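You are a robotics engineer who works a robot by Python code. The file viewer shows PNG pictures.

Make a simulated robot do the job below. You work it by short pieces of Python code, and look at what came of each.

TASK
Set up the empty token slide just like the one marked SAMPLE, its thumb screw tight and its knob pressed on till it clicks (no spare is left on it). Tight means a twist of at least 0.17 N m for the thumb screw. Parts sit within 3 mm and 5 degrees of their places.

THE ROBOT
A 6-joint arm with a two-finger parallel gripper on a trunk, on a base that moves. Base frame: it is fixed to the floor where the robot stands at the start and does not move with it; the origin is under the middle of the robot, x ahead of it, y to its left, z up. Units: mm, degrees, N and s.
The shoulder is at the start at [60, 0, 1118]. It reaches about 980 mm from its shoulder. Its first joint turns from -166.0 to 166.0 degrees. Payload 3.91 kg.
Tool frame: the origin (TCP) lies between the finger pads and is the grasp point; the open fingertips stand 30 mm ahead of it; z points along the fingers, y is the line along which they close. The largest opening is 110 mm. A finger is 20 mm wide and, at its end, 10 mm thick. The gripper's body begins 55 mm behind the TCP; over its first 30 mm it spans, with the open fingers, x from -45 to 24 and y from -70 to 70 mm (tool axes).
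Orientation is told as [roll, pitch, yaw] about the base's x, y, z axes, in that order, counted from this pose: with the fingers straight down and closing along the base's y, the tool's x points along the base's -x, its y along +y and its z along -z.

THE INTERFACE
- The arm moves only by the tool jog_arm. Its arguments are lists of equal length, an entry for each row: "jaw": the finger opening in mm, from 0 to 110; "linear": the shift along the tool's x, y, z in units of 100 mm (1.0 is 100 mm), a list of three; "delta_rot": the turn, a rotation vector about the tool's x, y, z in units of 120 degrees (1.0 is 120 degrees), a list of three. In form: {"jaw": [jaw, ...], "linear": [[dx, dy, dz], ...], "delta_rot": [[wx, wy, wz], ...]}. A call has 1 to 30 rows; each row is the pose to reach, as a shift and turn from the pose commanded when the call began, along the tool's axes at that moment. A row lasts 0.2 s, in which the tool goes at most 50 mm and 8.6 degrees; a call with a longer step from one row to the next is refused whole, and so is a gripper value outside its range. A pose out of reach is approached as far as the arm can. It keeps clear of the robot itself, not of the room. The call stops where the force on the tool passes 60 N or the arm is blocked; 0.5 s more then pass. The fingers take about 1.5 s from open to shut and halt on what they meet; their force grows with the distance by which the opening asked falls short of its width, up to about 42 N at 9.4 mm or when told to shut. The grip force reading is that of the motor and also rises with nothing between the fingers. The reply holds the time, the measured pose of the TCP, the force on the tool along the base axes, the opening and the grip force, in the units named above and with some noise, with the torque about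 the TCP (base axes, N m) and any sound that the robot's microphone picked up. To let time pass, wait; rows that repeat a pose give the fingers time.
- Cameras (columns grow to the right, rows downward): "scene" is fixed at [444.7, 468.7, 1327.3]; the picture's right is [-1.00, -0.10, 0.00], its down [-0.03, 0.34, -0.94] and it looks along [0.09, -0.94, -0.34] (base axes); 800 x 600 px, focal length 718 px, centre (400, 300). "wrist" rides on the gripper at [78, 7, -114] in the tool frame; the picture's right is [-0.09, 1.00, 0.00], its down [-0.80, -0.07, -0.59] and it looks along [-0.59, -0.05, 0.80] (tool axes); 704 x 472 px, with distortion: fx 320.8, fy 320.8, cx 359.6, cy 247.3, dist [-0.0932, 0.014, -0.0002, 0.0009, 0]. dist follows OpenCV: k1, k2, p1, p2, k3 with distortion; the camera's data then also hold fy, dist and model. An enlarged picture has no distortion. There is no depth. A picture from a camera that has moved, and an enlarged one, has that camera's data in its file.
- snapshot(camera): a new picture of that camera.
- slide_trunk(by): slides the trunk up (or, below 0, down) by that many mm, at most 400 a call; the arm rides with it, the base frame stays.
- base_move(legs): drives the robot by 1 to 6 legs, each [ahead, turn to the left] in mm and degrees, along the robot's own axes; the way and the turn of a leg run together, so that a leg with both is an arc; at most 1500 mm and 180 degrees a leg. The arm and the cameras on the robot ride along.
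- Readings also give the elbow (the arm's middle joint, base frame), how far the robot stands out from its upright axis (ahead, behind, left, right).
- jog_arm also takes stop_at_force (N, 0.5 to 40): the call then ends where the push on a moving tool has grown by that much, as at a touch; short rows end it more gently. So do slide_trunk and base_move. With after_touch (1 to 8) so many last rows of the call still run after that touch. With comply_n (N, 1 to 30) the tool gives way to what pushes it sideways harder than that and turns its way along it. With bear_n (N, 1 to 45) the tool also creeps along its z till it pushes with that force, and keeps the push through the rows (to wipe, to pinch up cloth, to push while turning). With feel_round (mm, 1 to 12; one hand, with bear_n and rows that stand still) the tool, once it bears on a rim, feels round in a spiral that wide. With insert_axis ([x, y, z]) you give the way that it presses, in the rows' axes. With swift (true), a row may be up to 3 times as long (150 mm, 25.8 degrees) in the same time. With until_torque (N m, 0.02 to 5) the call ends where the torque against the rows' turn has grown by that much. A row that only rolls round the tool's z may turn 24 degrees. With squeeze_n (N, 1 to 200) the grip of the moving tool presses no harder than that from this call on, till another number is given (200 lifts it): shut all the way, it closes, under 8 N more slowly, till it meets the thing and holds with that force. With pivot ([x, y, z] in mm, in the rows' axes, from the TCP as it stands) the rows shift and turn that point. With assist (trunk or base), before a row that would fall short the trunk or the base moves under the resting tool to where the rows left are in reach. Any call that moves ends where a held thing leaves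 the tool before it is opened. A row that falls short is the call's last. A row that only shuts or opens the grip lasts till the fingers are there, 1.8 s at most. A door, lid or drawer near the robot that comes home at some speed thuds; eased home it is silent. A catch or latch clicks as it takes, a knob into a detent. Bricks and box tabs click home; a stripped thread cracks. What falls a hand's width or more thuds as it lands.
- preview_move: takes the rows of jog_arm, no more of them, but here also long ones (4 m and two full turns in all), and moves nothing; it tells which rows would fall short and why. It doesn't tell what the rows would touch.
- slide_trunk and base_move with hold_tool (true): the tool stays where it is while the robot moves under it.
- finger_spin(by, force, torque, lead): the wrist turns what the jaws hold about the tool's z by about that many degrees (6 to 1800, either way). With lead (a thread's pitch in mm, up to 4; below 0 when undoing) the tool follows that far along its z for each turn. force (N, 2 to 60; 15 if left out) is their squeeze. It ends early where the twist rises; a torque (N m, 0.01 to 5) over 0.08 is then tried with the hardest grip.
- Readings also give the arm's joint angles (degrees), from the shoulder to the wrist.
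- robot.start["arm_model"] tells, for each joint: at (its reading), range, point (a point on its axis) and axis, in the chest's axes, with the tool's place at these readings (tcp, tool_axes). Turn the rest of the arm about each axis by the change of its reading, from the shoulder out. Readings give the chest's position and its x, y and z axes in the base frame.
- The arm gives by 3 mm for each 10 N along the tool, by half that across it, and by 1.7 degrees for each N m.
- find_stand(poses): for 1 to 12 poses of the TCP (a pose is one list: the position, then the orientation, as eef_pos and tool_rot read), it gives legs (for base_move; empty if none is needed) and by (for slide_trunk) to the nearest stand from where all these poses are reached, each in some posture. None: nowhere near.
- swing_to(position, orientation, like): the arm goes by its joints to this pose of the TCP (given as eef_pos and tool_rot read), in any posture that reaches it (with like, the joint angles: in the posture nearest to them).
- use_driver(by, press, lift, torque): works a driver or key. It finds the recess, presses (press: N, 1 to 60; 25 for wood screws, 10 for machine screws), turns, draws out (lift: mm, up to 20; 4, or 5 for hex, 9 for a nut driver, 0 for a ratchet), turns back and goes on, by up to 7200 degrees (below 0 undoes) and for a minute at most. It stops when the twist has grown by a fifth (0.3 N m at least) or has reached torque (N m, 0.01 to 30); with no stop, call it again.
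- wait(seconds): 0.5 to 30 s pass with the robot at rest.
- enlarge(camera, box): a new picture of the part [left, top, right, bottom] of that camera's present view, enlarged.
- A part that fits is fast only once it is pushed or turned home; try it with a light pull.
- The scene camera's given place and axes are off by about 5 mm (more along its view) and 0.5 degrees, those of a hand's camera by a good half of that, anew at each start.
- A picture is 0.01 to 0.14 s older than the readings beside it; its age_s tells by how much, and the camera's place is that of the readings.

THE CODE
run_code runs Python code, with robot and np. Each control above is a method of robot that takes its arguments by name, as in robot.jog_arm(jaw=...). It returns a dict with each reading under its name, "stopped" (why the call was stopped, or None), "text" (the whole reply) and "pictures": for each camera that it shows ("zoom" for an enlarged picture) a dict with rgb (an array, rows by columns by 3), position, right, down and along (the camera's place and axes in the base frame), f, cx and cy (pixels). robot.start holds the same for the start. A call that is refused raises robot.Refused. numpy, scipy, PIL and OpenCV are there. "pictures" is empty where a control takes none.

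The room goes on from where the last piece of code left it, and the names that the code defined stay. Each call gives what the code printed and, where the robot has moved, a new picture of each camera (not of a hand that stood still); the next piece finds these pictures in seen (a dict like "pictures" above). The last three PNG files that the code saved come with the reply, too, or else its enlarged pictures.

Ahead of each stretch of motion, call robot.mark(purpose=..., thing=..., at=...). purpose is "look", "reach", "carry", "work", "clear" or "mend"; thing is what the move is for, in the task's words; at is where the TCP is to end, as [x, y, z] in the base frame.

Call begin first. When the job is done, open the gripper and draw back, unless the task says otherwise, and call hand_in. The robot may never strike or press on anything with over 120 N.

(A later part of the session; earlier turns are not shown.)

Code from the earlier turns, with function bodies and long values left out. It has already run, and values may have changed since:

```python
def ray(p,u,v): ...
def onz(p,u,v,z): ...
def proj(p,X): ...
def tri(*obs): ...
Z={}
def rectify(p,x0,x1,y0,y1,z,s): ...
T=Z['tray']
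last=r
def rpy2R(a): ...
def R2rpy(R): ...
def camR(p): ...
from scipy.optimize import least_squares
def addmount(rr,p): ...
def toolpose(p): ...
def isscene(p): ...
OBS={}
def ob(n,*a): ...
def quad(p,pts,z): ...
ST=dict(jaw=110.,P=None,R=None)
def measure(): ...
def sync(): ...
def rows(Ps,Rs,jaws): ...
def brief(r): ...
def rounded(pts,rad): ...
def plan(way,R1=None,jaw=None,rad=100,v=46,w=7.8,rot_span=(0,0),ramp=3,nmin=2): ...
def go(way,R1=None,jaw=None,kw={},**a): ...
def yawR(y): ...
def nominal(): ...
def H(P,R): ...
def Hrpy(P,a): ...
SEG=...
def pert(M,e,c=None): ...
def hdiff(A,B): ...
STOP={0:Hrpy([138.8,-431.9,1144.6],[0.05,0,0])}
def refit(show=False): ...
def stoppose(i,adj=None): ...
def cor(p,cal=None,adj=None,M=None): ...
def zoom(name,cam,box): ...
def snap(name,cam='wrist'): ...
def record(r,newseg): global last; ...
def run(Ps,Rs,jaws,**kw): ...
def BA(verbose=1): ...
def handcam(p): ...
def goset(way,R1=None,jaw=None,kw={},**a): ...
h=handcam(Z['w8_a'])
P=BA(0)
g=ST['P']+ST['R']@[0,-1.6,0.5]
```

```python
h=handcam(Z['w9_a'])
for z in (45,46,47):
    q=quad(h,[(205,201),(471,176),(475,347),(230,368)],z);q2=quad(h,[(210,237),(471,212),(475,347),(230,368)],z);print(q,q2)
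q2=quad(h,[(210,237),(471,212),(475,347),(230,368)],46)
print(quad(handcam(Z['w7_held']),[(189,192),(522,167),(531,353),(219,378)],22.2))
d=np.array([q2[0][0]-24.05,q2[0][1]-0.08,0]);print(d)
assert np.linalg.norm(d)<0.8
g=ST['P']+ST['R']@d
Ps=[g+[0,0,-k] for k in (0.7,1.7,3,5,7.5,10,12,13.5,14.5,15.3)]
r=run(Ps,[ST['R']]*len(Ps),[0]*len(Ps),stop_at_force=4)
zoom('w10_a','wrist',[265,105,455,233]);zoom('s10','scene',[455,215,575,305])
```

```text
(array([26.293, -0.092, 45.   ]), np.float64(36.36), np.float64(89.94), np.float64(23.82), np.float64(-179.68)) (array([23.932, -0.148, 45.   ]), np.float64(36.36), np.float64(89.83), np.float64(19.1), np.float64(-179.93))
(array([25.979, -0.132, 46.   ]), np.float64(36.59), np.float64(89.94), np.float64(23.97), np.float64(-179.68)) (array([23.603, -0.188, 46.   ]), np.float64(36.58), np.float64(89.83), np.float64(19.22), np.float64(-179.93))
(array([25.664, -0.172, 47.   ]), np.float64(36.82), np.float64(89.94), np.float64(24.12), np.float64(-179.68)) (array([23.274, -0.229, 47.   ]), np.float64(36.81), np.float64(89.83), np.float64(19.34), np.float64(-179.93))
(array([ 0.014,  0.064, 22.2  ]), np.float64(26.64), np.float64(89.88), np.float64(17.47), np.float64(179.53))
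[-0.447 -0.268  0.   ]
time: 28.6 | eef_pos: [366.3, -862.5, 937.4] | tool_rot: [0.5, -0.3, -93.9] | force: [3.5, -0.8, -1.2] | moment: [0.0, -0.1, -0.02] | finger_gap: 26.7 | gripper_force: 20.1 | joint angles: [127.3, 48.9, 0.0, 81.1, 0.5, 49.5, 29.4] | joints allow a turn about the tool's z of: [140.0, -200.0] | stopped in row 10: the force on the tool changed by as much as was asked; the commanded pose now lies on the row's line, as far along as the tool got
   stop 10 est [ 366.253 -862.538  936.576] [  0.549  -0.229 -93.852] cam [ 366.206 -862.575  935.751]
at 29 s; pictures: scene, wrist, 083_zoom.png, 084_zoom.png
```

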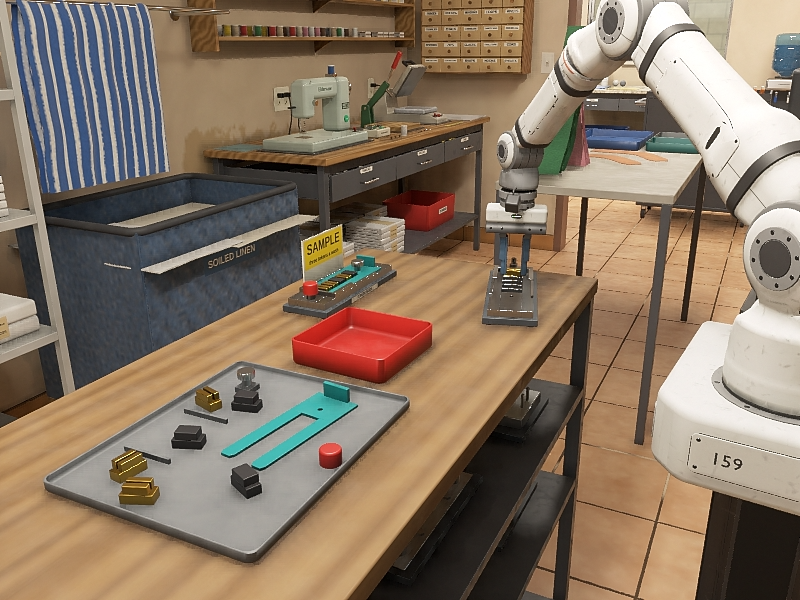

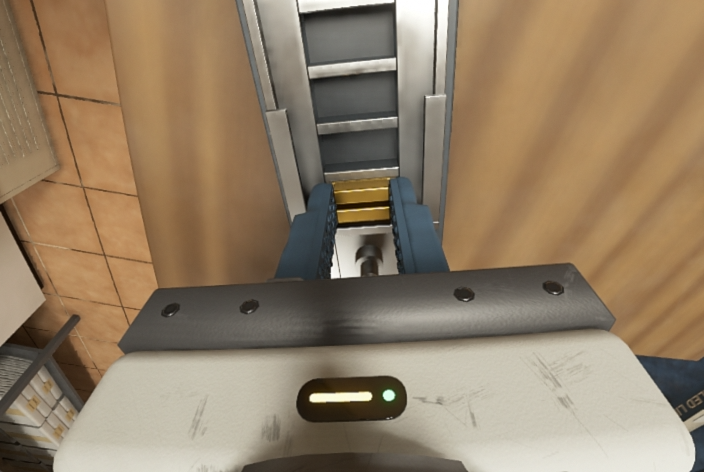

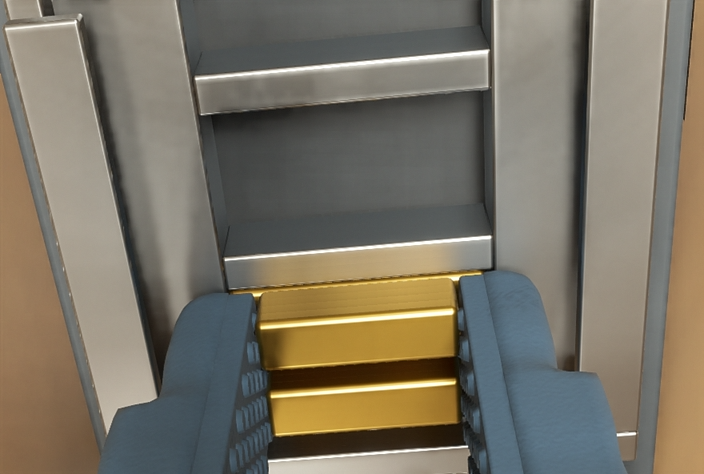

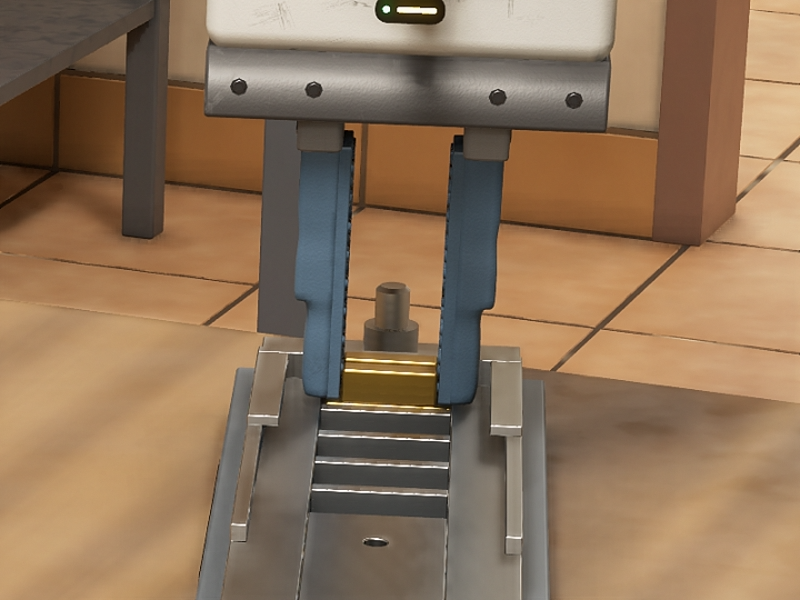

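```python
import re
def reseed(M,k=6):
    SEG.clear();SEG.append([-1,M.copy(),[M.copy()]*k]);ST['P'],ST['R']=M[:3,3].copy(),M[:3,:3].copy()
reseed(H(g+[0,0,-14.6],STOP[9][:3,:3]))
def record(r,mode):
    global last
    last=r;ST['stop']+=1
    p=snap('cur');ms=[Hrpy(r['eef_pos'],r['tool_rot']),H(*toolpose(p))]
    Mm=pert(ms[0],hdiff(ms[1],ms[0])/2)
    if mode=='new': SEG.clear()
    if mode=='contact':
        reseed(H(ST['P'],ST['R']));STOP[ST['stop']]=Mm
    else:
        SEG.append([ST['stop'],H(ST['P'],ST['R']),ms]);del SEG[:-10];refit()
    brief(r);print('   stop',ST['stop'],'cmd',ST['P'],R2rpy(ST['R']),'meas',Mm[:3,3],R2rpy(Mm[:3,:3]))
def refit(show=False):
    c=SEG[-1][1][:3,3].copy()
    f=lambda e:np.concatenate([hdiff(m,pert(s[1],e,c))/np.array([1,1,1,.12,.12,.15]) for s in SEG for m in s[2]])
    e=least_squares(f,np.zeros(6),loss='soft_l1',f_scale=2).x
    for s in SEG: s[1]=pert(s[1],e,c)
    STOP[SEG[-1][0]]=SEG[-1][1]
    ST['P'],ST['R']=SEG[-1][1][:3,3].copy(),SEG[-1][1][:3,:3].copy()
def run(Ps,Rs,jaws,contact=False,**kw):
    P0,Rr=ST['P'].copy(),ST['R'].copy()
    r=robot.jog_arm(**rows(Ps,Rs,jaws),**kw)
    ST['P'],ST['R'],ST['jaw']=np.array(Ps[-1],float),Rs[-1],jaws[-1]
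    mode='contact' if contact else 'free'
    if r['stopped'] or 'bear_n' in kw or 'comply_n' in kw: mode='new'
    m=re.search(r'stopped in row (\d+)',r['text'])
    if m and "row's line" in r['text'] and 'comply_n' not in kw and 'after_touch' not in kw:
        i=int(m.group(1));A=([P0]+list(Ps))[i-1];B=np.array(Ps[i-1]);u=(B-A)/(np.linalg.norm(B-A)+1e-9)
        Pm=(np.array(r['eef_pos'])+measure()[0])/2
        ST['P']=A+u*((Pm-A)@u);ST['R']=Rs[i-1];ST['jaw']=jaws[i-1];mode='contact'
    record(r,mode);return r
A=cor(Z['trayA']);B=cor(Z['trayB']);Tc=cor(T);zi=904.6
PARTS=dict(b2=quad(A,[(121,321),(273,325),(307,271),(162,268)],zi),b3=quad(A,[(65,172),(182,110),(242,133),(121,199)],zi),b4=quad(B,[(185,210),(258,249),(326,224),(252,186)],zi),k3=quad(B,[(412,247),(532,259),(563,221),(448,209)],zi),k2=quad(B,[(54,464),(189,471),(220,425),(88,420)],zi),k1=quad(cor(Z['w2_tips']),[(388,224),(420,92),(522,129),(482,259)],zi))
for k in PARTS:print(k,PARTS[k])
robot.mark(purpose='clear',thing='first brass token insert',at=[float(ST['P'][0]),float(ST['P'][1]),965])
p0=ST['P'].copy()
r=run([p0,p0+[0,0,5],p0+[0,0,16],p0+[0,0,28]],[ST['R']]*4,[32]*4)
zoom('w11_a','wrist',[265,95,455,223])
c=PARTS['b2'][0];yw=PARTS['b2'][2]+90
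robot.mark(purpose='reach',thing='second brass token insert',at=[c[0],c[1],926.7])
p0=ST['P'].copy()
r=go([[p0[0],p0[1],1030],[c[0],c[1],1030],[c[0],c[1],955]],yawR(yw),42,rad=130,rot_span=(30,50))
snap('W12');zoom('w12_a','wrist',[295,130,435,224])
```

```text
b2 (array([ 782.816, -131.742,  904.6  ]), np.float64(27.4), np.float64(-177.27), np.float64(16.73), np.float64(-87.68))
b3 (array([ 816.043, -176.379,  904.6  ]), np.float64(26.73), np.float64(-117.86), np.float64(16.95), np.float64(153.81))
b4 (array([ 783.253, -335.996,  904.6  ]), np.float64(27.72), np.float64(143.88), np.float64(16.31), np.float64(-130.25))
k3 (array([ 730.251, -332.509,  904.6  ]), np.float64(27.11), np.float64(172.92), np.float64(17.9), np.float64(-95.9))
k2 (array([ 771.782, -239.818,  904.6  ]), np.float64(26.99), np.float64(179.99), np.float64(17.3), np.float64(-89.29))
k1 (array([ 677.621, -159.347,  904.6  ]), np.float64(26.51), np.float64(135.89), np.float64(17.81), np.float64(45.65))
time: 30.1 | eef_pos: [363.7, -863.3, 966.8] | tool_rot: [0.0, 0.2, -93.9] | force: [-0.4, -0.3, 0.5] | moment: [0.02, 0.01, 0.0] | finger_gap: 31.8 | gripper_force: 0.1 | joint angles: [127.3, 47.0, 0.0, 79.7, 0.1, 53.4, 29.6] | joints allow a turn about the tool's z of: [140.0, -200.0]
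   stop 11 cmd [ 365.651 -862.573  964.643] [  0.021   0.034 -93.857] meas [ 364.349 -863.762  965.631] [  0.006   0.187 -93.885]
time: 35.2 | eef_pos: [782.4, -128.6, 953.5] | tool_rot: [-0.1, -0.1, -87.1] | force: [0.9, 0.2, 0.2] | moment: [-0.01, 0.0, 0.04] | finger_gap: 41.9 | gripper_force: 0.0 | joint angles: [50.1, 59.5, 0.0, 56.4, -0.1, 64.2, 100.2] | joints allow a turn about the tool's z of: [70.0, -270.0]
   stop 12 cmd [ 782.132 -130.953  954.356] [ -0.02   -0.036 -87.212] meas [ 782.327 -129.201  954.178] [ -0.084  -0.141 -87.13 ]
at 35 s; pictures: scene, wrist, 088_zoom.png, 092_zoom.png
```

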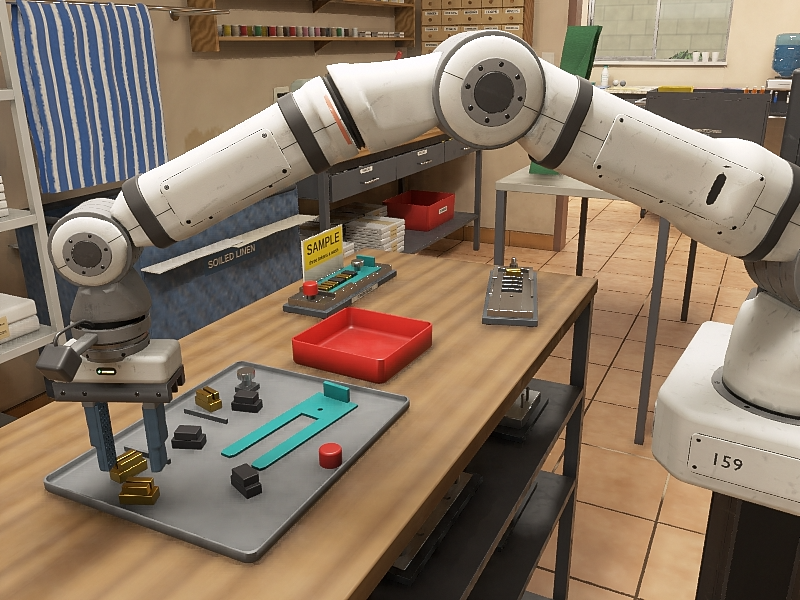

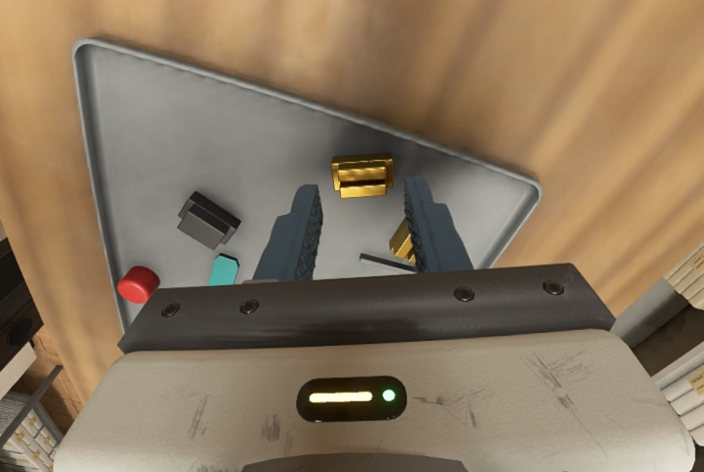

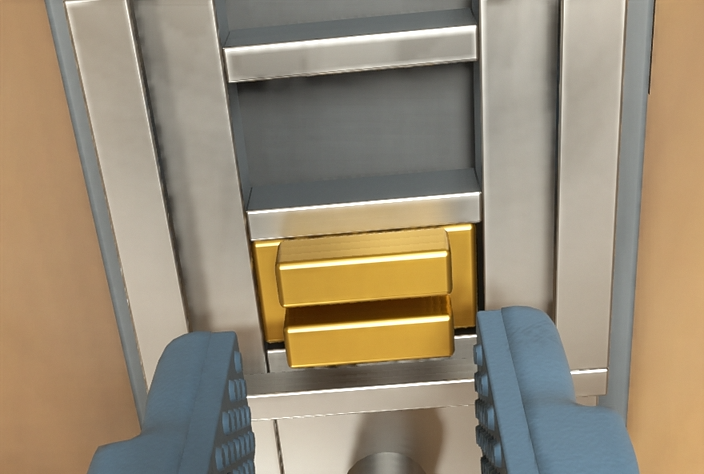

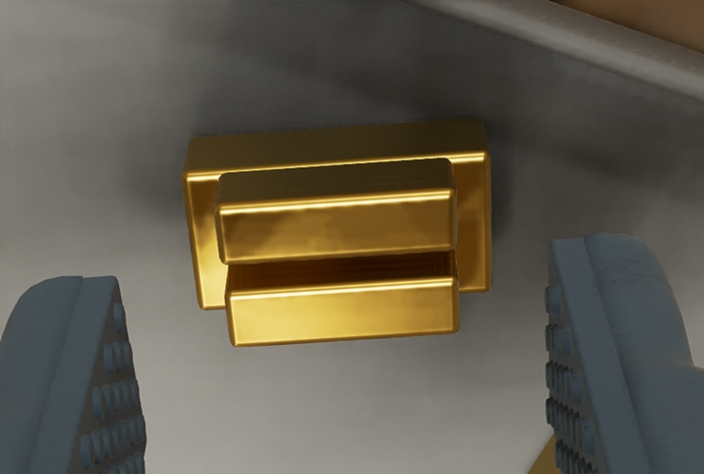

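```python
h=handcam(Z['w12_a']);pts=[(215,207),(455,190),(461,333),(232,348)]
for z in (49,50,51):print(quad(h,pts,z))
q=quad(cor(Z['w12_a']),pts,904.6);print(q)
c=(q[0]+PARTS['b2'][0])/2
r=go([[c[0],c[1],940],[c[0],c[1],926.8]],yawR(q[2]-90),38,v=14,rad=8,ramp=1,rot_span=(0,8))
zoom('w13_a','wrist',[302,160,419,239])
```

```text
(array([-0.674,  0.104, 49.   ]), np.float64(26.54), np.float64(90.74), np.float64(17.43), np.float64(-179.49))
(array([-1.145,  0.066, 50.   ]), np.float64(26.7), np.float64(90.74), np.float64(17.54), np.float64(-179.49))
(array([-1.615,  0.029, 51.   ]), np.float64(26.86), np.float64(90.74), np.float64(17.64), np.float64(-179.49))
(array([ 782.241, -132.01 ,  904.6  ]), np.float64(26.66), np.float64(2.06), np.float64(17.52), np.float64(-87.72))
time: 36.0 | eef_pos: [784.5, -130.6, 929.3] | tool_rot: [-0.2, 0.0, -88.1] | force: [-0.5, -0.5, -0.6] | moment: [0.02, -0.03, 0.02] | finger_gap: 37.9 | gripper_force: 0.1 | joint angles: [50.2, 61.7, 0.0, 56.3, -0.1, 62.2, 101.2] | joints allow a turn about the tool's z of: [70.0, -270.0]
   stop 13 cmd [ 783.113 -131.795  927.171] [ -0.005   0.015 -87.973] meas [ 784.547 -130.448  928.616] [ -0.145  -0.081 -88.183]
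at 36 s; pictures: scene, wrist, 096_zoom.png
```

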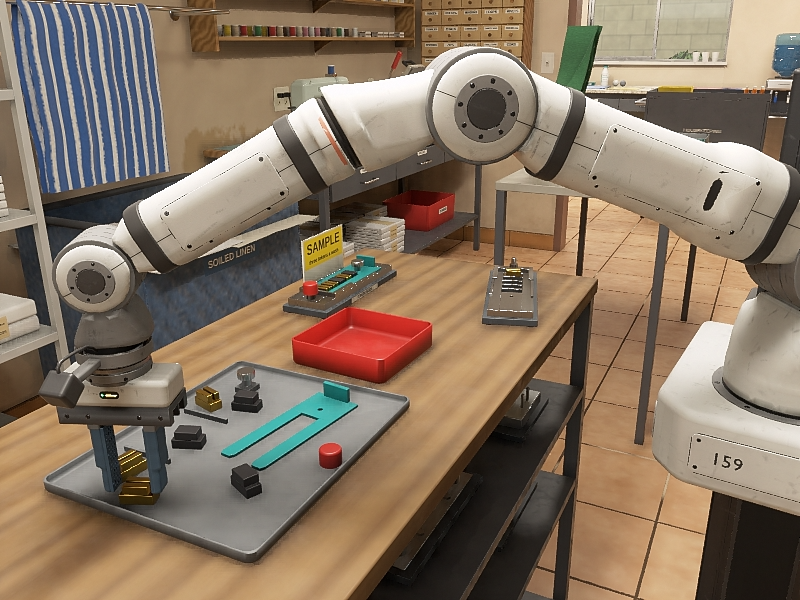

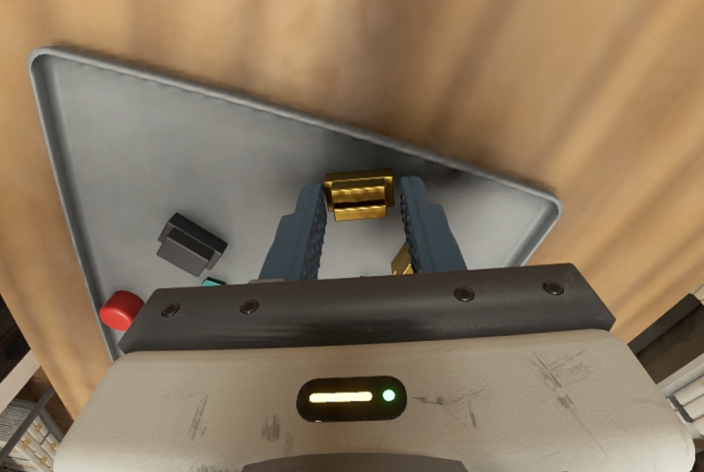

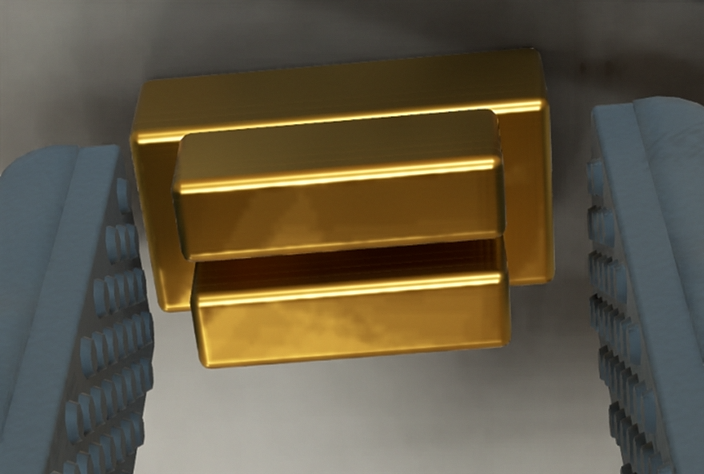

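```python
def pocket(k): return np.array([367.2,-861.9,0])+(k-1)*np.array([1.62,23.95,0])
def soft(Ps,Rs,J,steps=(3,1.5,0.7)):
    for s in steps: Ps=Ps+[Ps[-1]+np.array([0,0,-s])];Rs=Rs+[Rs[-1]];J=J+[J[-1]]
    return Ps,Rs,J
def carry(c,z,yaw,jaw=None,top=1030):
    p0=ST['P'].copy()
    return run(*soft(*plan([[p0[0],p0[1],top],[c[0],c[1],top],[c[0],c[1],z+12.2]],yawR(yaw),jaw,rad=130,rot_span=(35,45),v=48),steps=(7,3,1.5,.7)))
g=ST['P']+ST['R']@[0,-0.6,0.3]
r=run([g,g],[ST['R']]*2,[38,0],squeeze_n=20)
assert 25.5<r['finger_gap']<28
c=pocket(2)
robot.mark(purpose='carry',thing='second brass token insert',at=[c[0],c[1],936.5])
r=carry(c,952,-93.9)
zoom('w15_held','wrist',[302,160,419,239]);zoom('w15_a','wrist',[265,65,455,193]);zoom('s15','scene',[455,215,575,305])
```

```text
time: 37.7 | eef_pos: [782.6, -131.3, 928.0] | tool_rot: [-0.3, -0.1, -88.1] | force: [-0.3, -0.8, -0.4] | moment: [-0.06, -0.03, 0.01] | finger_gap: 26.6 | gripper_force: 20.2 | joint angles: [50.2, 61.6, 0.0, 56.5, -0.1, 62.1, 101.2] | joints allow a turn about the tool's z of: [70.0, -270.0]
   stop 14 cmd [ 782.755 -131.863  926.971] [ -0.019   0.017 -87.992] meas [ 783.178 -131.601  927.837] [ -0.231  -0.107 -88.18 ]
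time: 43.1 | eef_pos: [369.6, -839.6, 952.4] | tool_rot: [0.1, 0.2, -93.8] | force: [-0.5, -0.8, -0.8] | moment: [0.01, -0.01, 0.01] | finger_gap: 26.5 | gripper_force: 21.2 | joint angles: [126.0, 45.5, 0.0, 85.3, 0.3, 49.3, 30.9] | joints allow a turn about the tool's z of: [140.0, -200.0]
   stop 15 cmd [ 369.019 -838.173  951.938] [  0.007   0.016 -93.885] meas [ 369.872 -839.28   952.118] [  0.091   0.23  -93.837]
at 43 s; pictures: scene, wrist, 102_zoom.png, 103_zoom.png, 104_zoom.png
```

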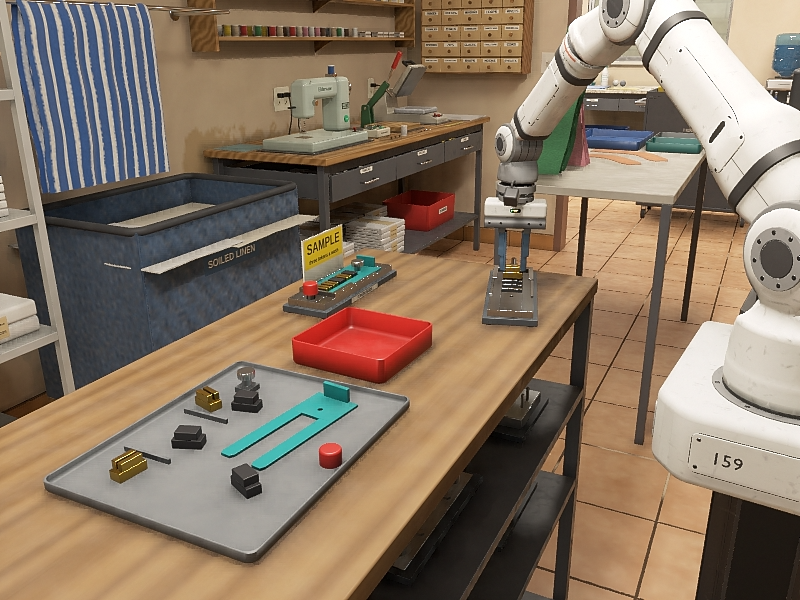

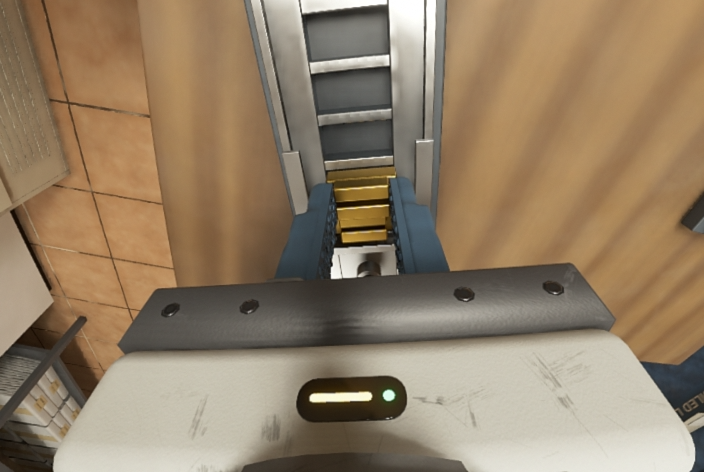

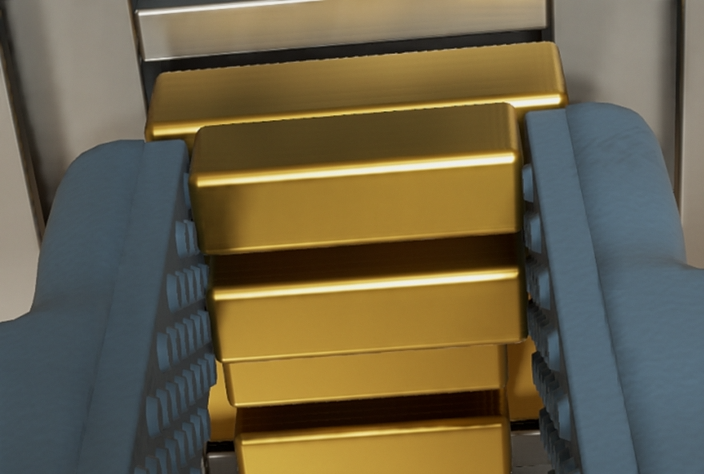

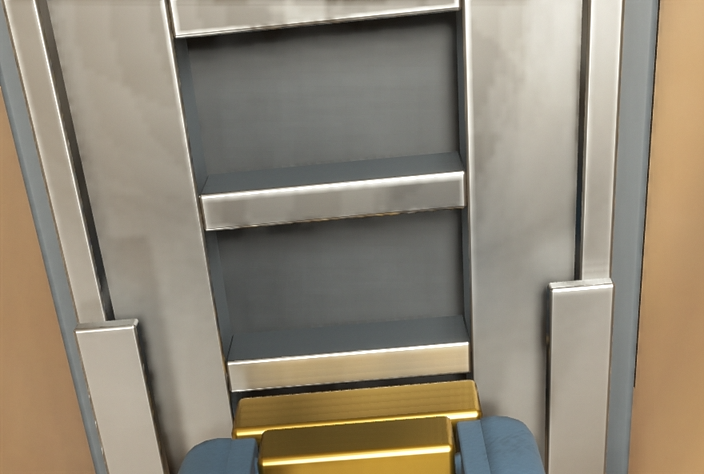

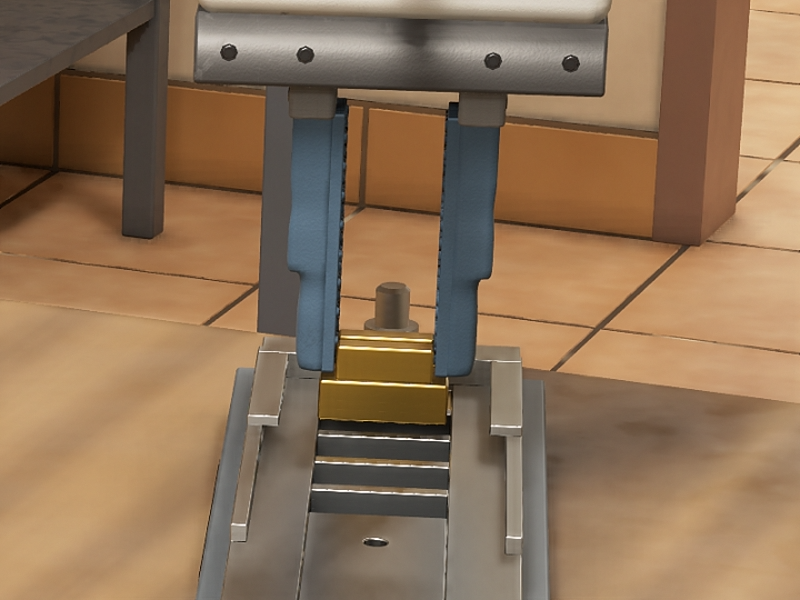

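```python
def fitz(h,pts,L,W=None):
    f=lambda z:[(quad_raw(h,pts,z[0])[0]-L)]+([] if W is None else [(quad_raw(h,pts,z[0])[1]-W)])
    return least_squares(f,[30.]).x[0]
def quad_raw(p,pts,z):
    X=np.array([onz(p,u,v,z) for u,v in pts]);return np.linalg.norm((X[1]-X[0]+X[2]-X[3])/2),np.linalg.norm((X[3]-X[0]+X[2]-X[1])/2)
hi=handcam(Z['w15_held']);ip=[(188,180),(520,155),(528,340),(218,364)];print(fitz(hi,ip,26.64,17.47));qi=quad(hi,ip,23.0);print(qi)
h=handcam(Z['w15_a']);print(fitz(h,[(201,196),(465,171),(470,342),(227,363)],36.65,24.0))
q2=quad(h,[(206,231),(465,207),(470,342),(227,363)],47.0);print(q2)
d=np.array([q2[0][0]-24.0-qi[0][0],q2[0][1]-qi[0][1],0]);print(d)
assert np.linalg.norm(d)<1.5
def insert(d,depth):
    g=ST['P']+ST['R']@d
    Ps=[g+[0,0,-k] for k in (0.7,1.7,3,5,8,depth-4,depth-1.5,depth)]
    return run(Ps,[ST['R']]*len(Ps),[0]*len(Ps),stop_at_force=5,contact=True)
r=insert(d*0.8,14.7)
zoom('w16_a','wrist',[265,105,455,233]);zoom('s16','scene',[455,215,575,305])
```

```text
23.831357431284985
(array([ 0.778, -0.014, 23.   ]), np.float64(26.54), np.float64(89.99), np.float64(17.27), np.float64(179.62))
47.645238257071846
(array([24.085, -0.801, 47.   ]), np.float64(36.42), np.float64(89.92), np.float64(19.31), np.float64(179.8))
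[-0.693 -0.786  0.   ]
time: 45.0 | eef_pos: [368.2, -838.5, 940.2] | tool_rot: [0.1, 0.0, -94.0] | force: [0.0, -1.2, 0.3] | moment: [-0.09, 0.02, -0.04] | finger_gap: 26.5 | gripper_force: 20.6 | joint angles: [126.0, 46.6, 0.0, 85.6, 0.2, 47.7, 31.0] | joints allow a turn about the tool's z of: [140.0, -200.0]
   stop 16 cmd [ 368.354 -838.684  937.237] [  0.007   0.016 -93.885] meas [ 369.182 -838.633  939.209] [  0.103   0.026 -93.974]
at 45 s; pictures: scene, wrist, 108_zoom.png, 109_zoom.png
```

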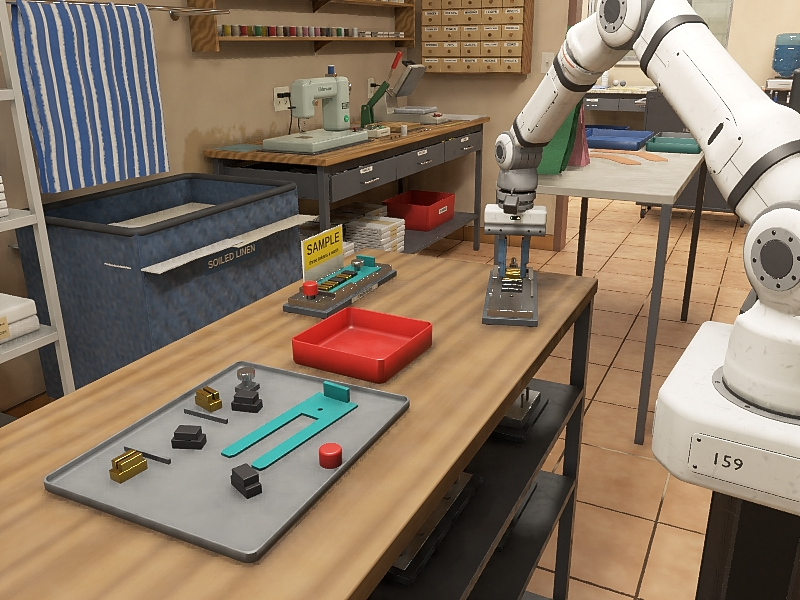

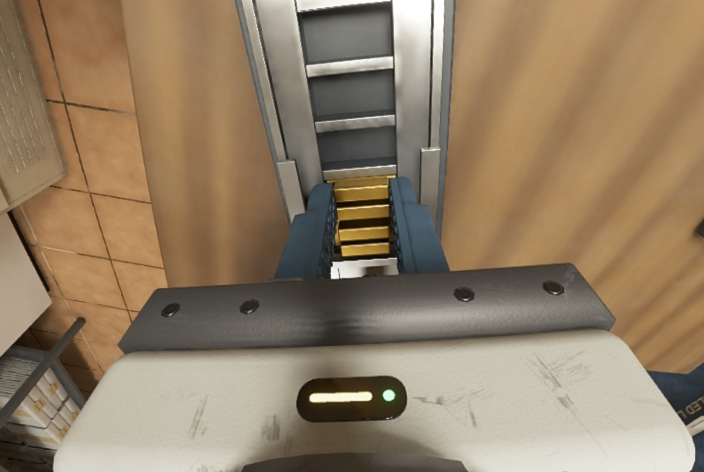

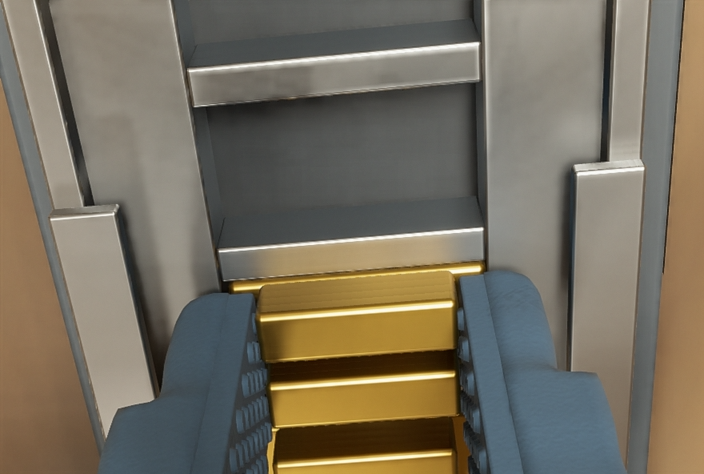

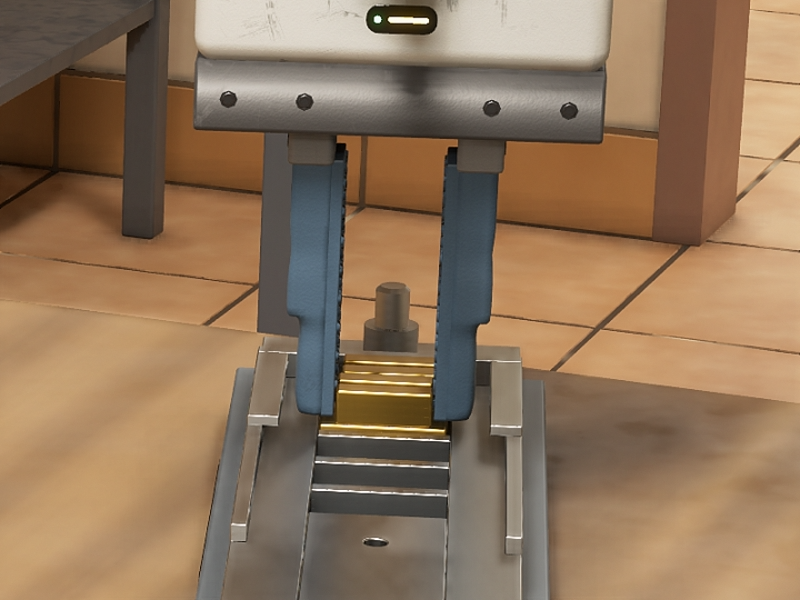

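```python
def release(thing,jaw=32,down=0.8):
    p0=ST['P'].copy()
    robot.mark(purpose='clear',thing=thing,at=[float(p0[0]),float(p0[1]),float(p0[2]+28)])
    q=p0-[0,0,down]
    return run([q,q,p0+[0,0,5],p0+[0,0,16],p0+[0,0,28]],[ST['R']]*5,[0]+[jaw]*4)
def reach(c,z,yaw,jaw,thing,zg=926.7,top=1020):
    robot.mark(purpose='reach',thing=thing,at=[float(c[0]),float(c[1]),zg]);p0=ST['P'].copy()
    return run(*soft(*plan([[p0[0],p0[1],top],[c[0],c[1],top],[c[0],c[1],z+9]],yawR(yaw),jaw,rad=130,rot_span=(15,30),v=48),steps=(6,3)))
release('second brass token insert')
zoom('w17_a','wrist',[265,95,455,223])
r=reach(PARTS['k3'][0],950,PARTS['k3'][2]-270,38,'first black blank insert')
snap('W18');zoom('w18_a','wrist',[295,135,435,229]);zoom('w18_b','wrist',[330,130,510,270])
```

```text
time: 47.3 | eef_pos: [367.1, -837.8, 966.4] | tool_rot: [0.1, 0.1, -94.0] | force: [-0.2, 0.1, -0.2] | moment: [0.01, -0.01, 0.04] | finger_gap: 32.3 | gripper_force: 0.0 | joint angles: [126.1, 44.1, 0.0, 85.5, 0.2, 50.3, 30.9] | joints allow a turn about the tool's z of: [140.0, -200.0]
   stop 17 cmd [ 368.112 -838.561  965.414] [  0.029   0.041 -93.907] meas [ 367.366 -838.136  965.995] [  0.093   0.124 -93.976]
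time: 51.5 | eef_pos: [728.6, -333.3, 949.4] | tool_rot: [0.1, 0.0, -97.3] | force: [0.5, -1.0, -0.2] | moment: [-0.03, 0.02, 0.01] | finger_gap: 38.4 | gripper_force: 0.1 | joint angles: [67.0, 48.9, 0.0, 79.1, 0.0, 51.9, 93.4] | joints allow a turn about the tool's z of: [80.0, -260.0]
   stop 18 cmd [ 729.952 -332.614  949.809] [  0.011  -0.016 -97.079] meas [ 728.704 -333.084  949.432] [  0.083  -0.026 -97.244]
at 51 s; pictures: scene, wrist, 113_zoom.png, 117_zoom.png, 118_zoom.png
```

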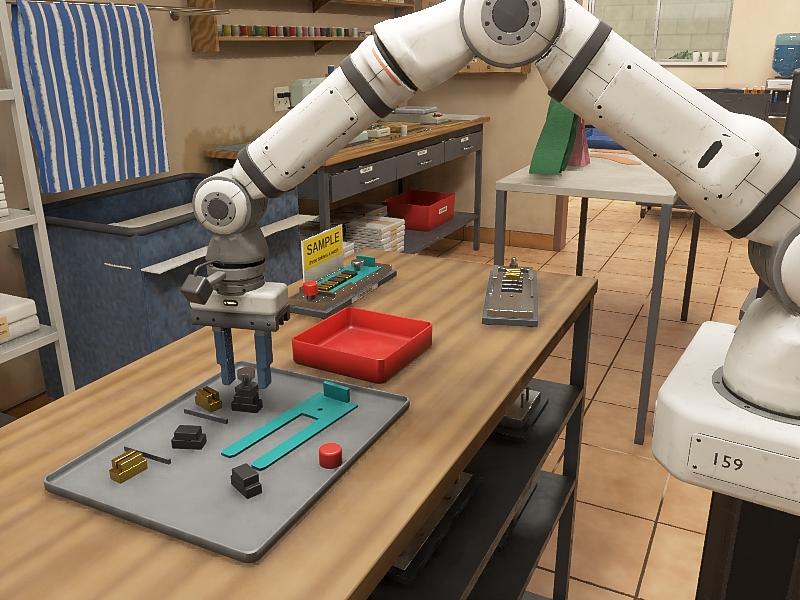

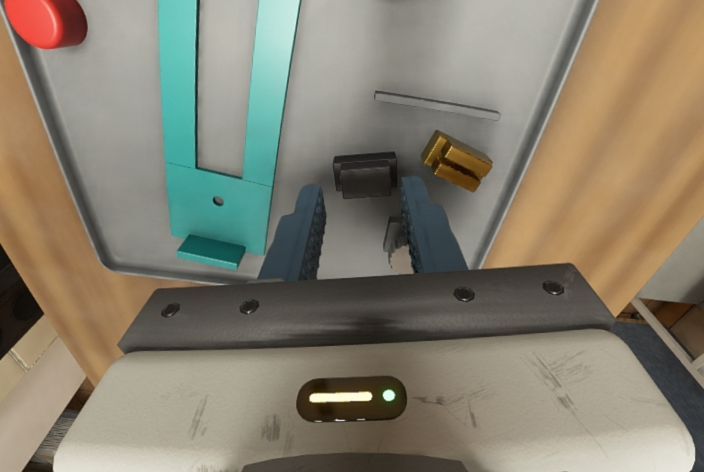

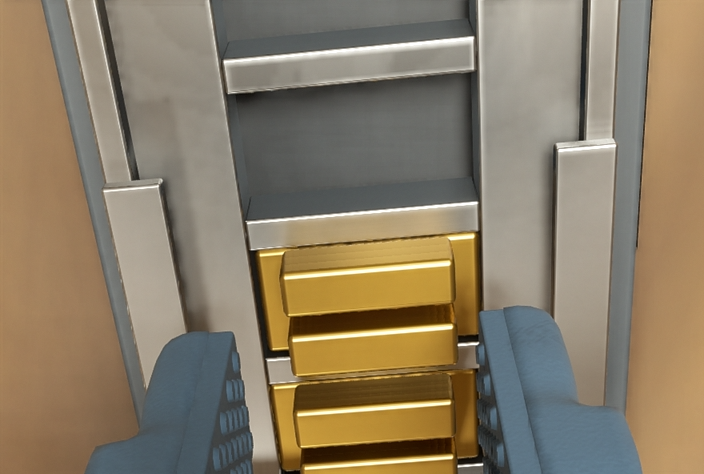

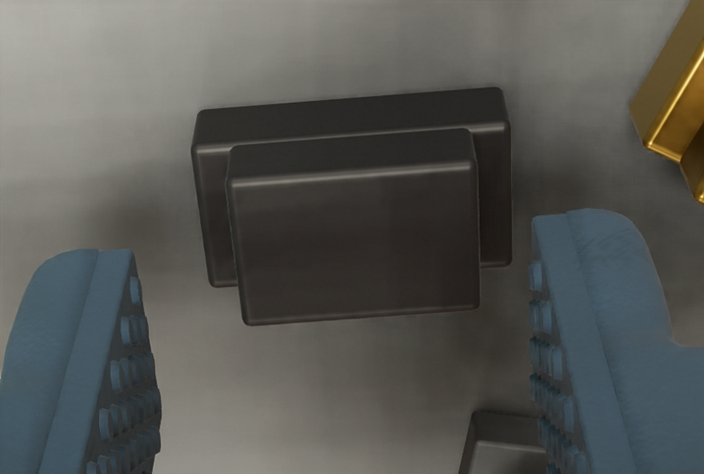

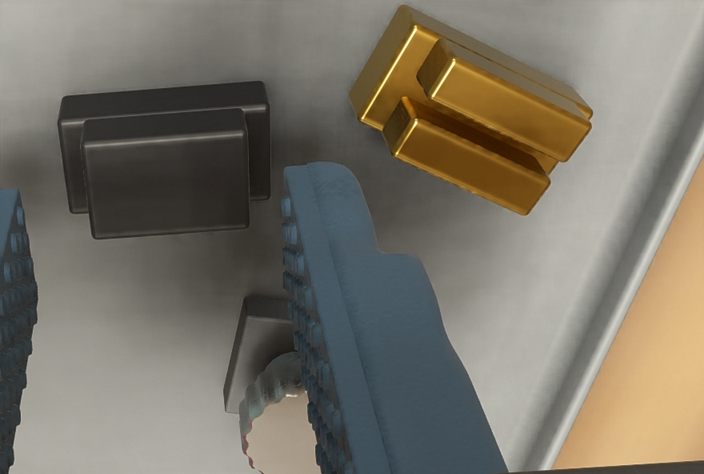

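```python
zoom('w18_fork','wrist',[135,150,315,275])
h=handcam(Z['w18_a']);pts=[(225,181),(477,162),(481,309),(243,327)]
z=fitz(h,pts,26.64,17.47);print(z);qh=quad(h,pts,45);print(qh)
q=quad(cor(Z['w18_a']),pts,904.6);print(q)
print('b4',quad(cor(Z['w18_b']),[(454,58),(593,122),(527,217),(393,154)],904.6))
c=ST['P']+ST['R']@[qh[0][0],qh[0][1]*0.5,0]
r=go([[c[0],c[1],938],[c[0],c[1],926.5]],yawR(q[2]-90),38,v=12,rad=8,ramp=1,rot_span=(0,8))
zoom('w19_a','wrist',[302,160,419,239])
```

```text
43.363220483786485
(array([ 0.969,  1.983, 45.   ]), np.float64(27.0), np.float64(90.27), np.float64(17.52), np.float64(-179.52))
(array([ 732.029, -332.008,  904.6  ]), np.float64(27.03), np.float64(-7.36), np.float64(17.54), np.float64(-97.56))
b4 (array([ 784.801, -334.835,  904.6  ]), np.float64(26.28), np.float64(-36.25), np.float64(17.66), np.float64(-125.63))
time: 52.4 | eef_pos: [729.5, -334.1, 926.8] | tool_rot: [0.1, 0.0, -97.3] | force: [-0.4, 0.3, 0.1] | moment: [0.01, 0.01, 0.0] | finger_gap: 38.4 | gripper_force: 0.1 | joint angles: [66.9, 51.0, 0.0, 78.8, 0.0, 50.1, 93.4] | joints allow a turn about the tool's z of: [70.0, -260.0]
   stop 19 cmd [ 730.677 -331.884  926.572] [  0.009   0.001 -97.34 ] meas [ 729.537 -333.261  926.693] [  0.056   0.005 -97.261]
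at 52 s; pictures: scene, wrist, 120_zoom.png, 123_zoom.png
```

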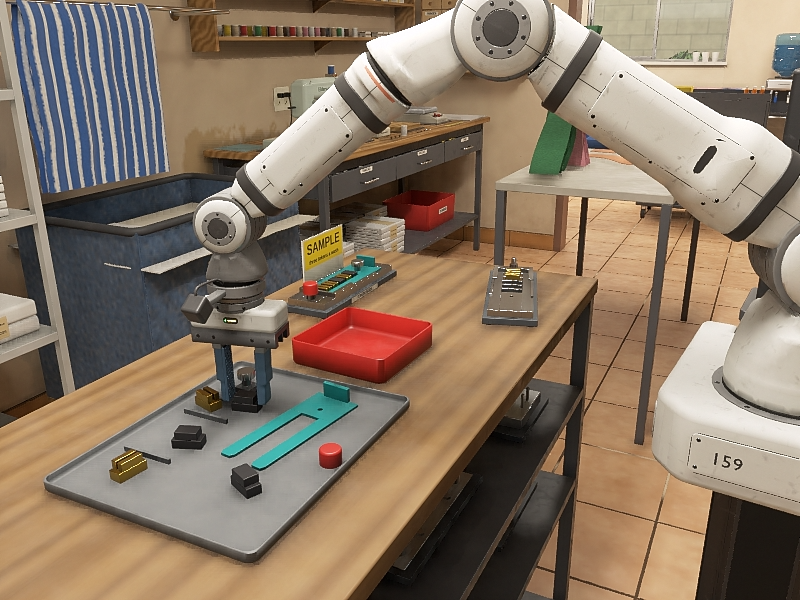

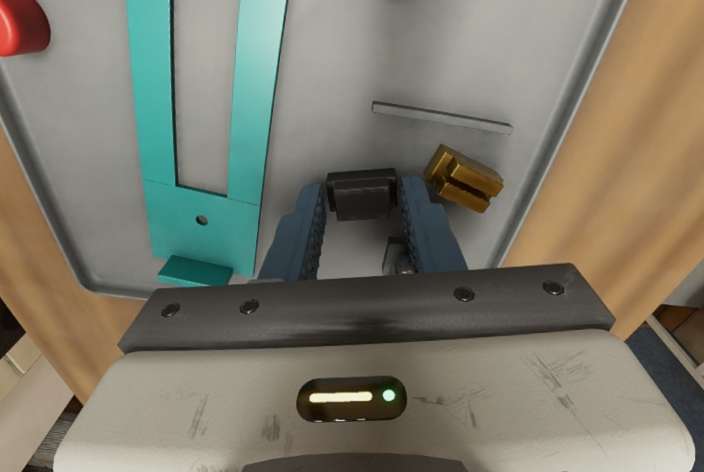

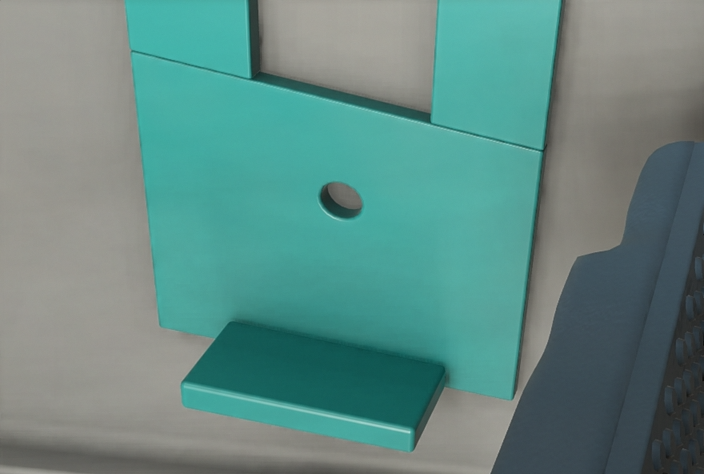

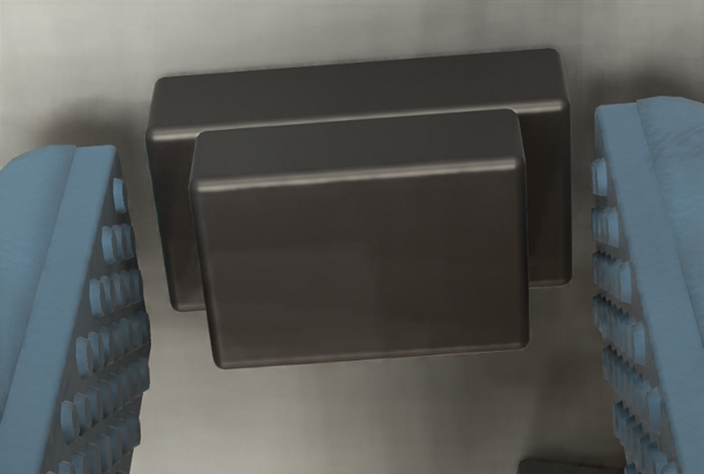

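```python
r=run([ST['P']],[ST['R']],[0],squeeze_n=20)
assert 25.5<r['finger_gap']<28
c=pocket(3)+[-0.6,-0.5,0]
robot.mark(purpose='carry',thing='first black blank insert',at=[c[0],c[1],936.5])
r=carry(c,951.5,-93.9,top=1025)
def views():
    k=ST['stop'];zoom(f'w{k}_held','wrist',[302,160,419,239]);zoom(f'w{k}_a','wrist',[265,65,455,193]);zoom(f's{k}','scene',[455,215,575,305])
views()
```

```text
time: 53.8 | eef_pos: [729.9, -333.8, 926.8] | tool_rot: [0.1, 0.0, -97.3] | force: [0.0, -0.9, 0.8] | mean force: [-0.16, -0.19, -0.04] | moment: [0.02, 0.03, 0.0] | finger_gap: 26.2 | gripper_force: 20.2 | joint angles: [66.9, 51.1, 0.0, 78.7, 0.0, 50.2, 93.5] | joints allow a turn about the tool's z of: [70.0, -260.0]
   stop 20 cmd [ 730.525 -332.001  926.608] [  0.015   0.001 -97.332] meas [ 729.975 -333.02   926.7  ] [  0.052  -0.    -97.262]
time: 58.6 | eef_pos: [371.4, -815.7, 952.3] | tool_rot: [-0.2, -0.2, -94.1] | force: [-0.5, -0.2, 0.4] | moment: [0.03, 0.03, -0.01] | finger_gap: 26.4 | gripper_force: 19.7 | joint angles: [124.6, 43.1, 0.0, 90.1, -0.3, 46.7, 32.8] | joints allow a turn about the tool's z of: [140.0, -200.0]
   stop 21 cmd [ 369.979 -814.661  951.742] [ -0.019  -0.019 -93.906] meas [ 371.011 -815.893  952.747] [ -0.179  -0.201 -94.128]
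at 59 s; pictures: scene, wrist, 129_zoom.png, 130_zoom.png, 131_zoom.png
```

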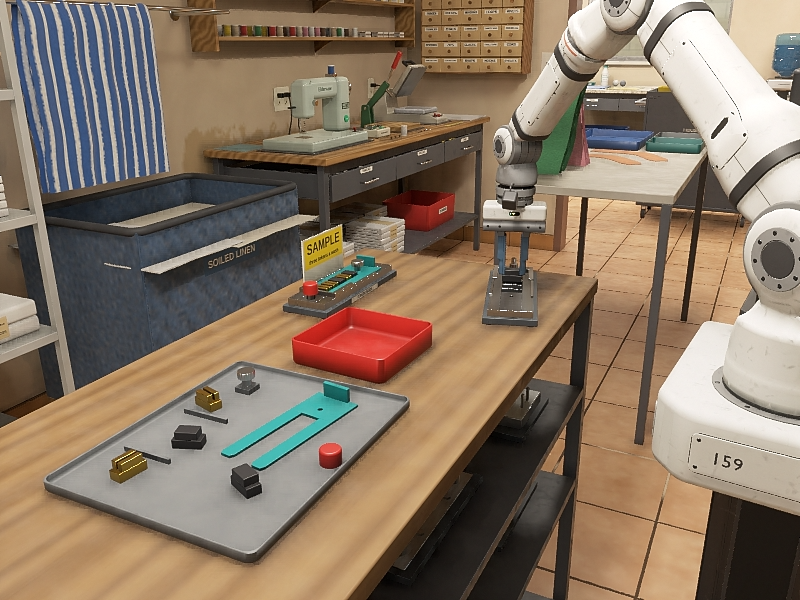

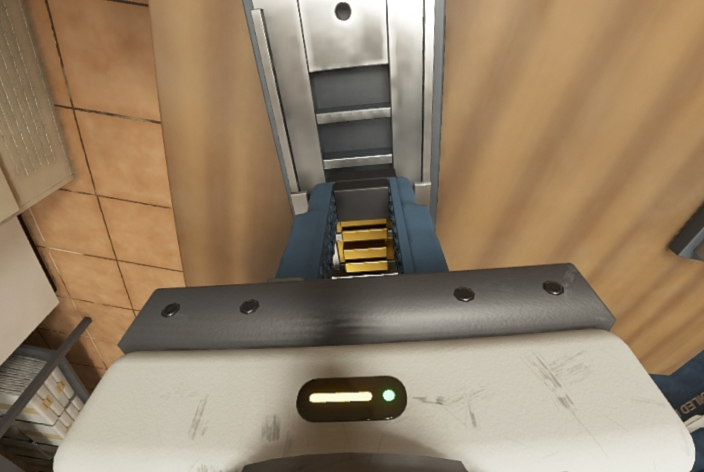

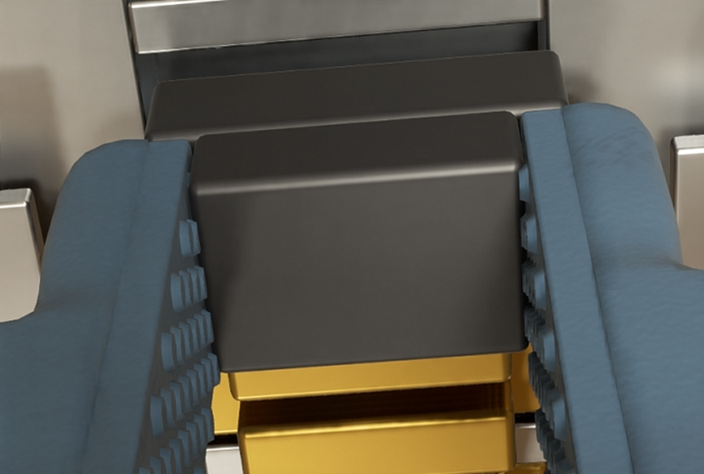

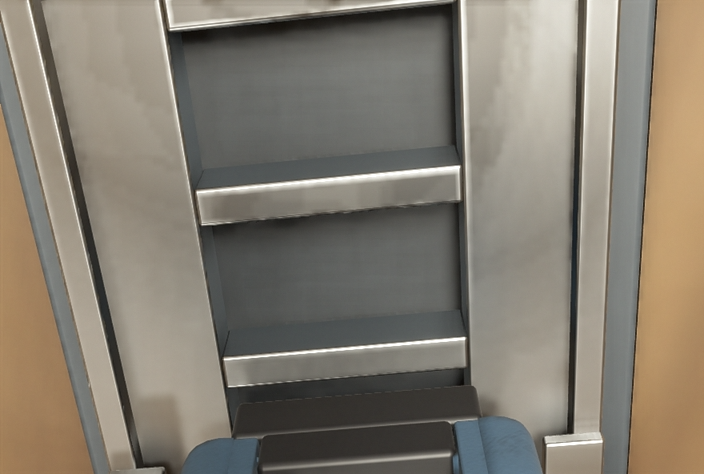

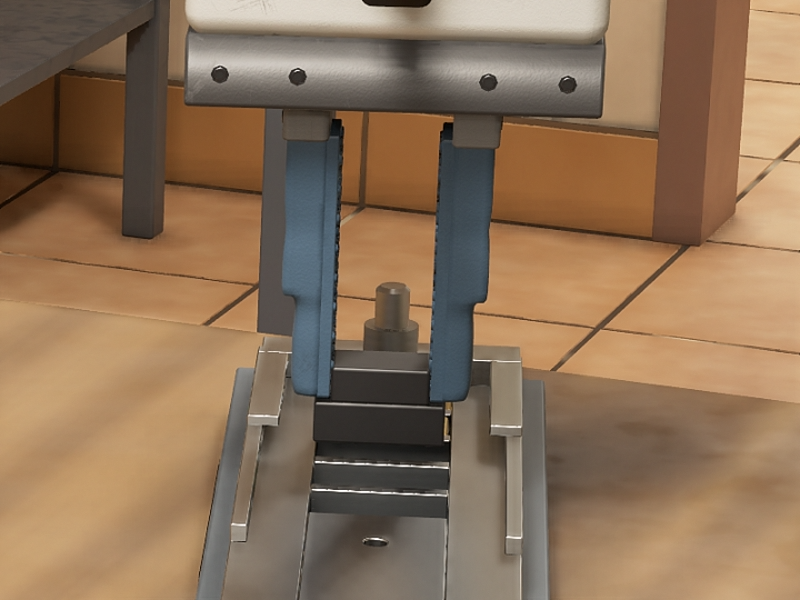

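```python
zoom('w21_hole','wrist',[245,0,445,134])
hi=handcam(Z['w21_held']);ip=[(189,190),(522,163),(529,349),(219,374)];qi=quad(hi,ip,22.2);print(qi)
h=handcam(Z['w21_a']);print(fitz(h,[(196,190),(461,165),(467,337),(223,358)],36.65,24.0))
q2=quad(h,[(201,226),(461,201),(467,337),(223,358)],47.2);print(q2)
d=np.array([q2[0][0]-24.0-qi[0][0],q2[0][1]-qi[0][1],0]);print(d)
assert np.linalg.norm(d)<2
r=insert(d*0.9,15.2)
zoom('w22_a','wrist',[265,105,455,233]);zoom('s22','scene',[455,215,575,305])
```

```text
(array([ 0.347,  0.047, 22.2  ]), np.float64(26.53), np.float64(89.69), np.float64(17.32), np.float64(179.76))
47.47987562307472
(array([24.822, -1.314, 47.2  ]), np.float64(36.52), np.float64(89.85), np.float64(19.31), np.float64(179.48))
[ 0.474 -1.361  0.   ]
time: 60.2 | eef_pos: [368.7, -813.0, 949.1] | tool_rot: [-0.1, -0.2, -94.1] | force: [-0.1, 0.3, 0.7] | moment: [0.01, 0.02, -0.01] | finger_gap: 26.4 | gripper_force: 20.0 | joint angles: [124.7, 43.1, 0.0, 90.8, -0.3, 46.0, 32.7] | joints allow a turn about the tool's z of: [140.0, -200.0] | stopped in row 5: the force on the tool changed by as much as was asked; the commanded pose now lies on the row's line, as far along as the tool got
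   stop 22 cmd [ 368.786 -814.151  949.237] [ -0.019  -0.019 -93.906] meas [ 369.918 -813.222  949.237] [ -0.08   -0.161 -94.126]
at 60 s; pictures: scene, wrist, 133_zoom.png, 137_zoom.png, 138_zoom.png
```

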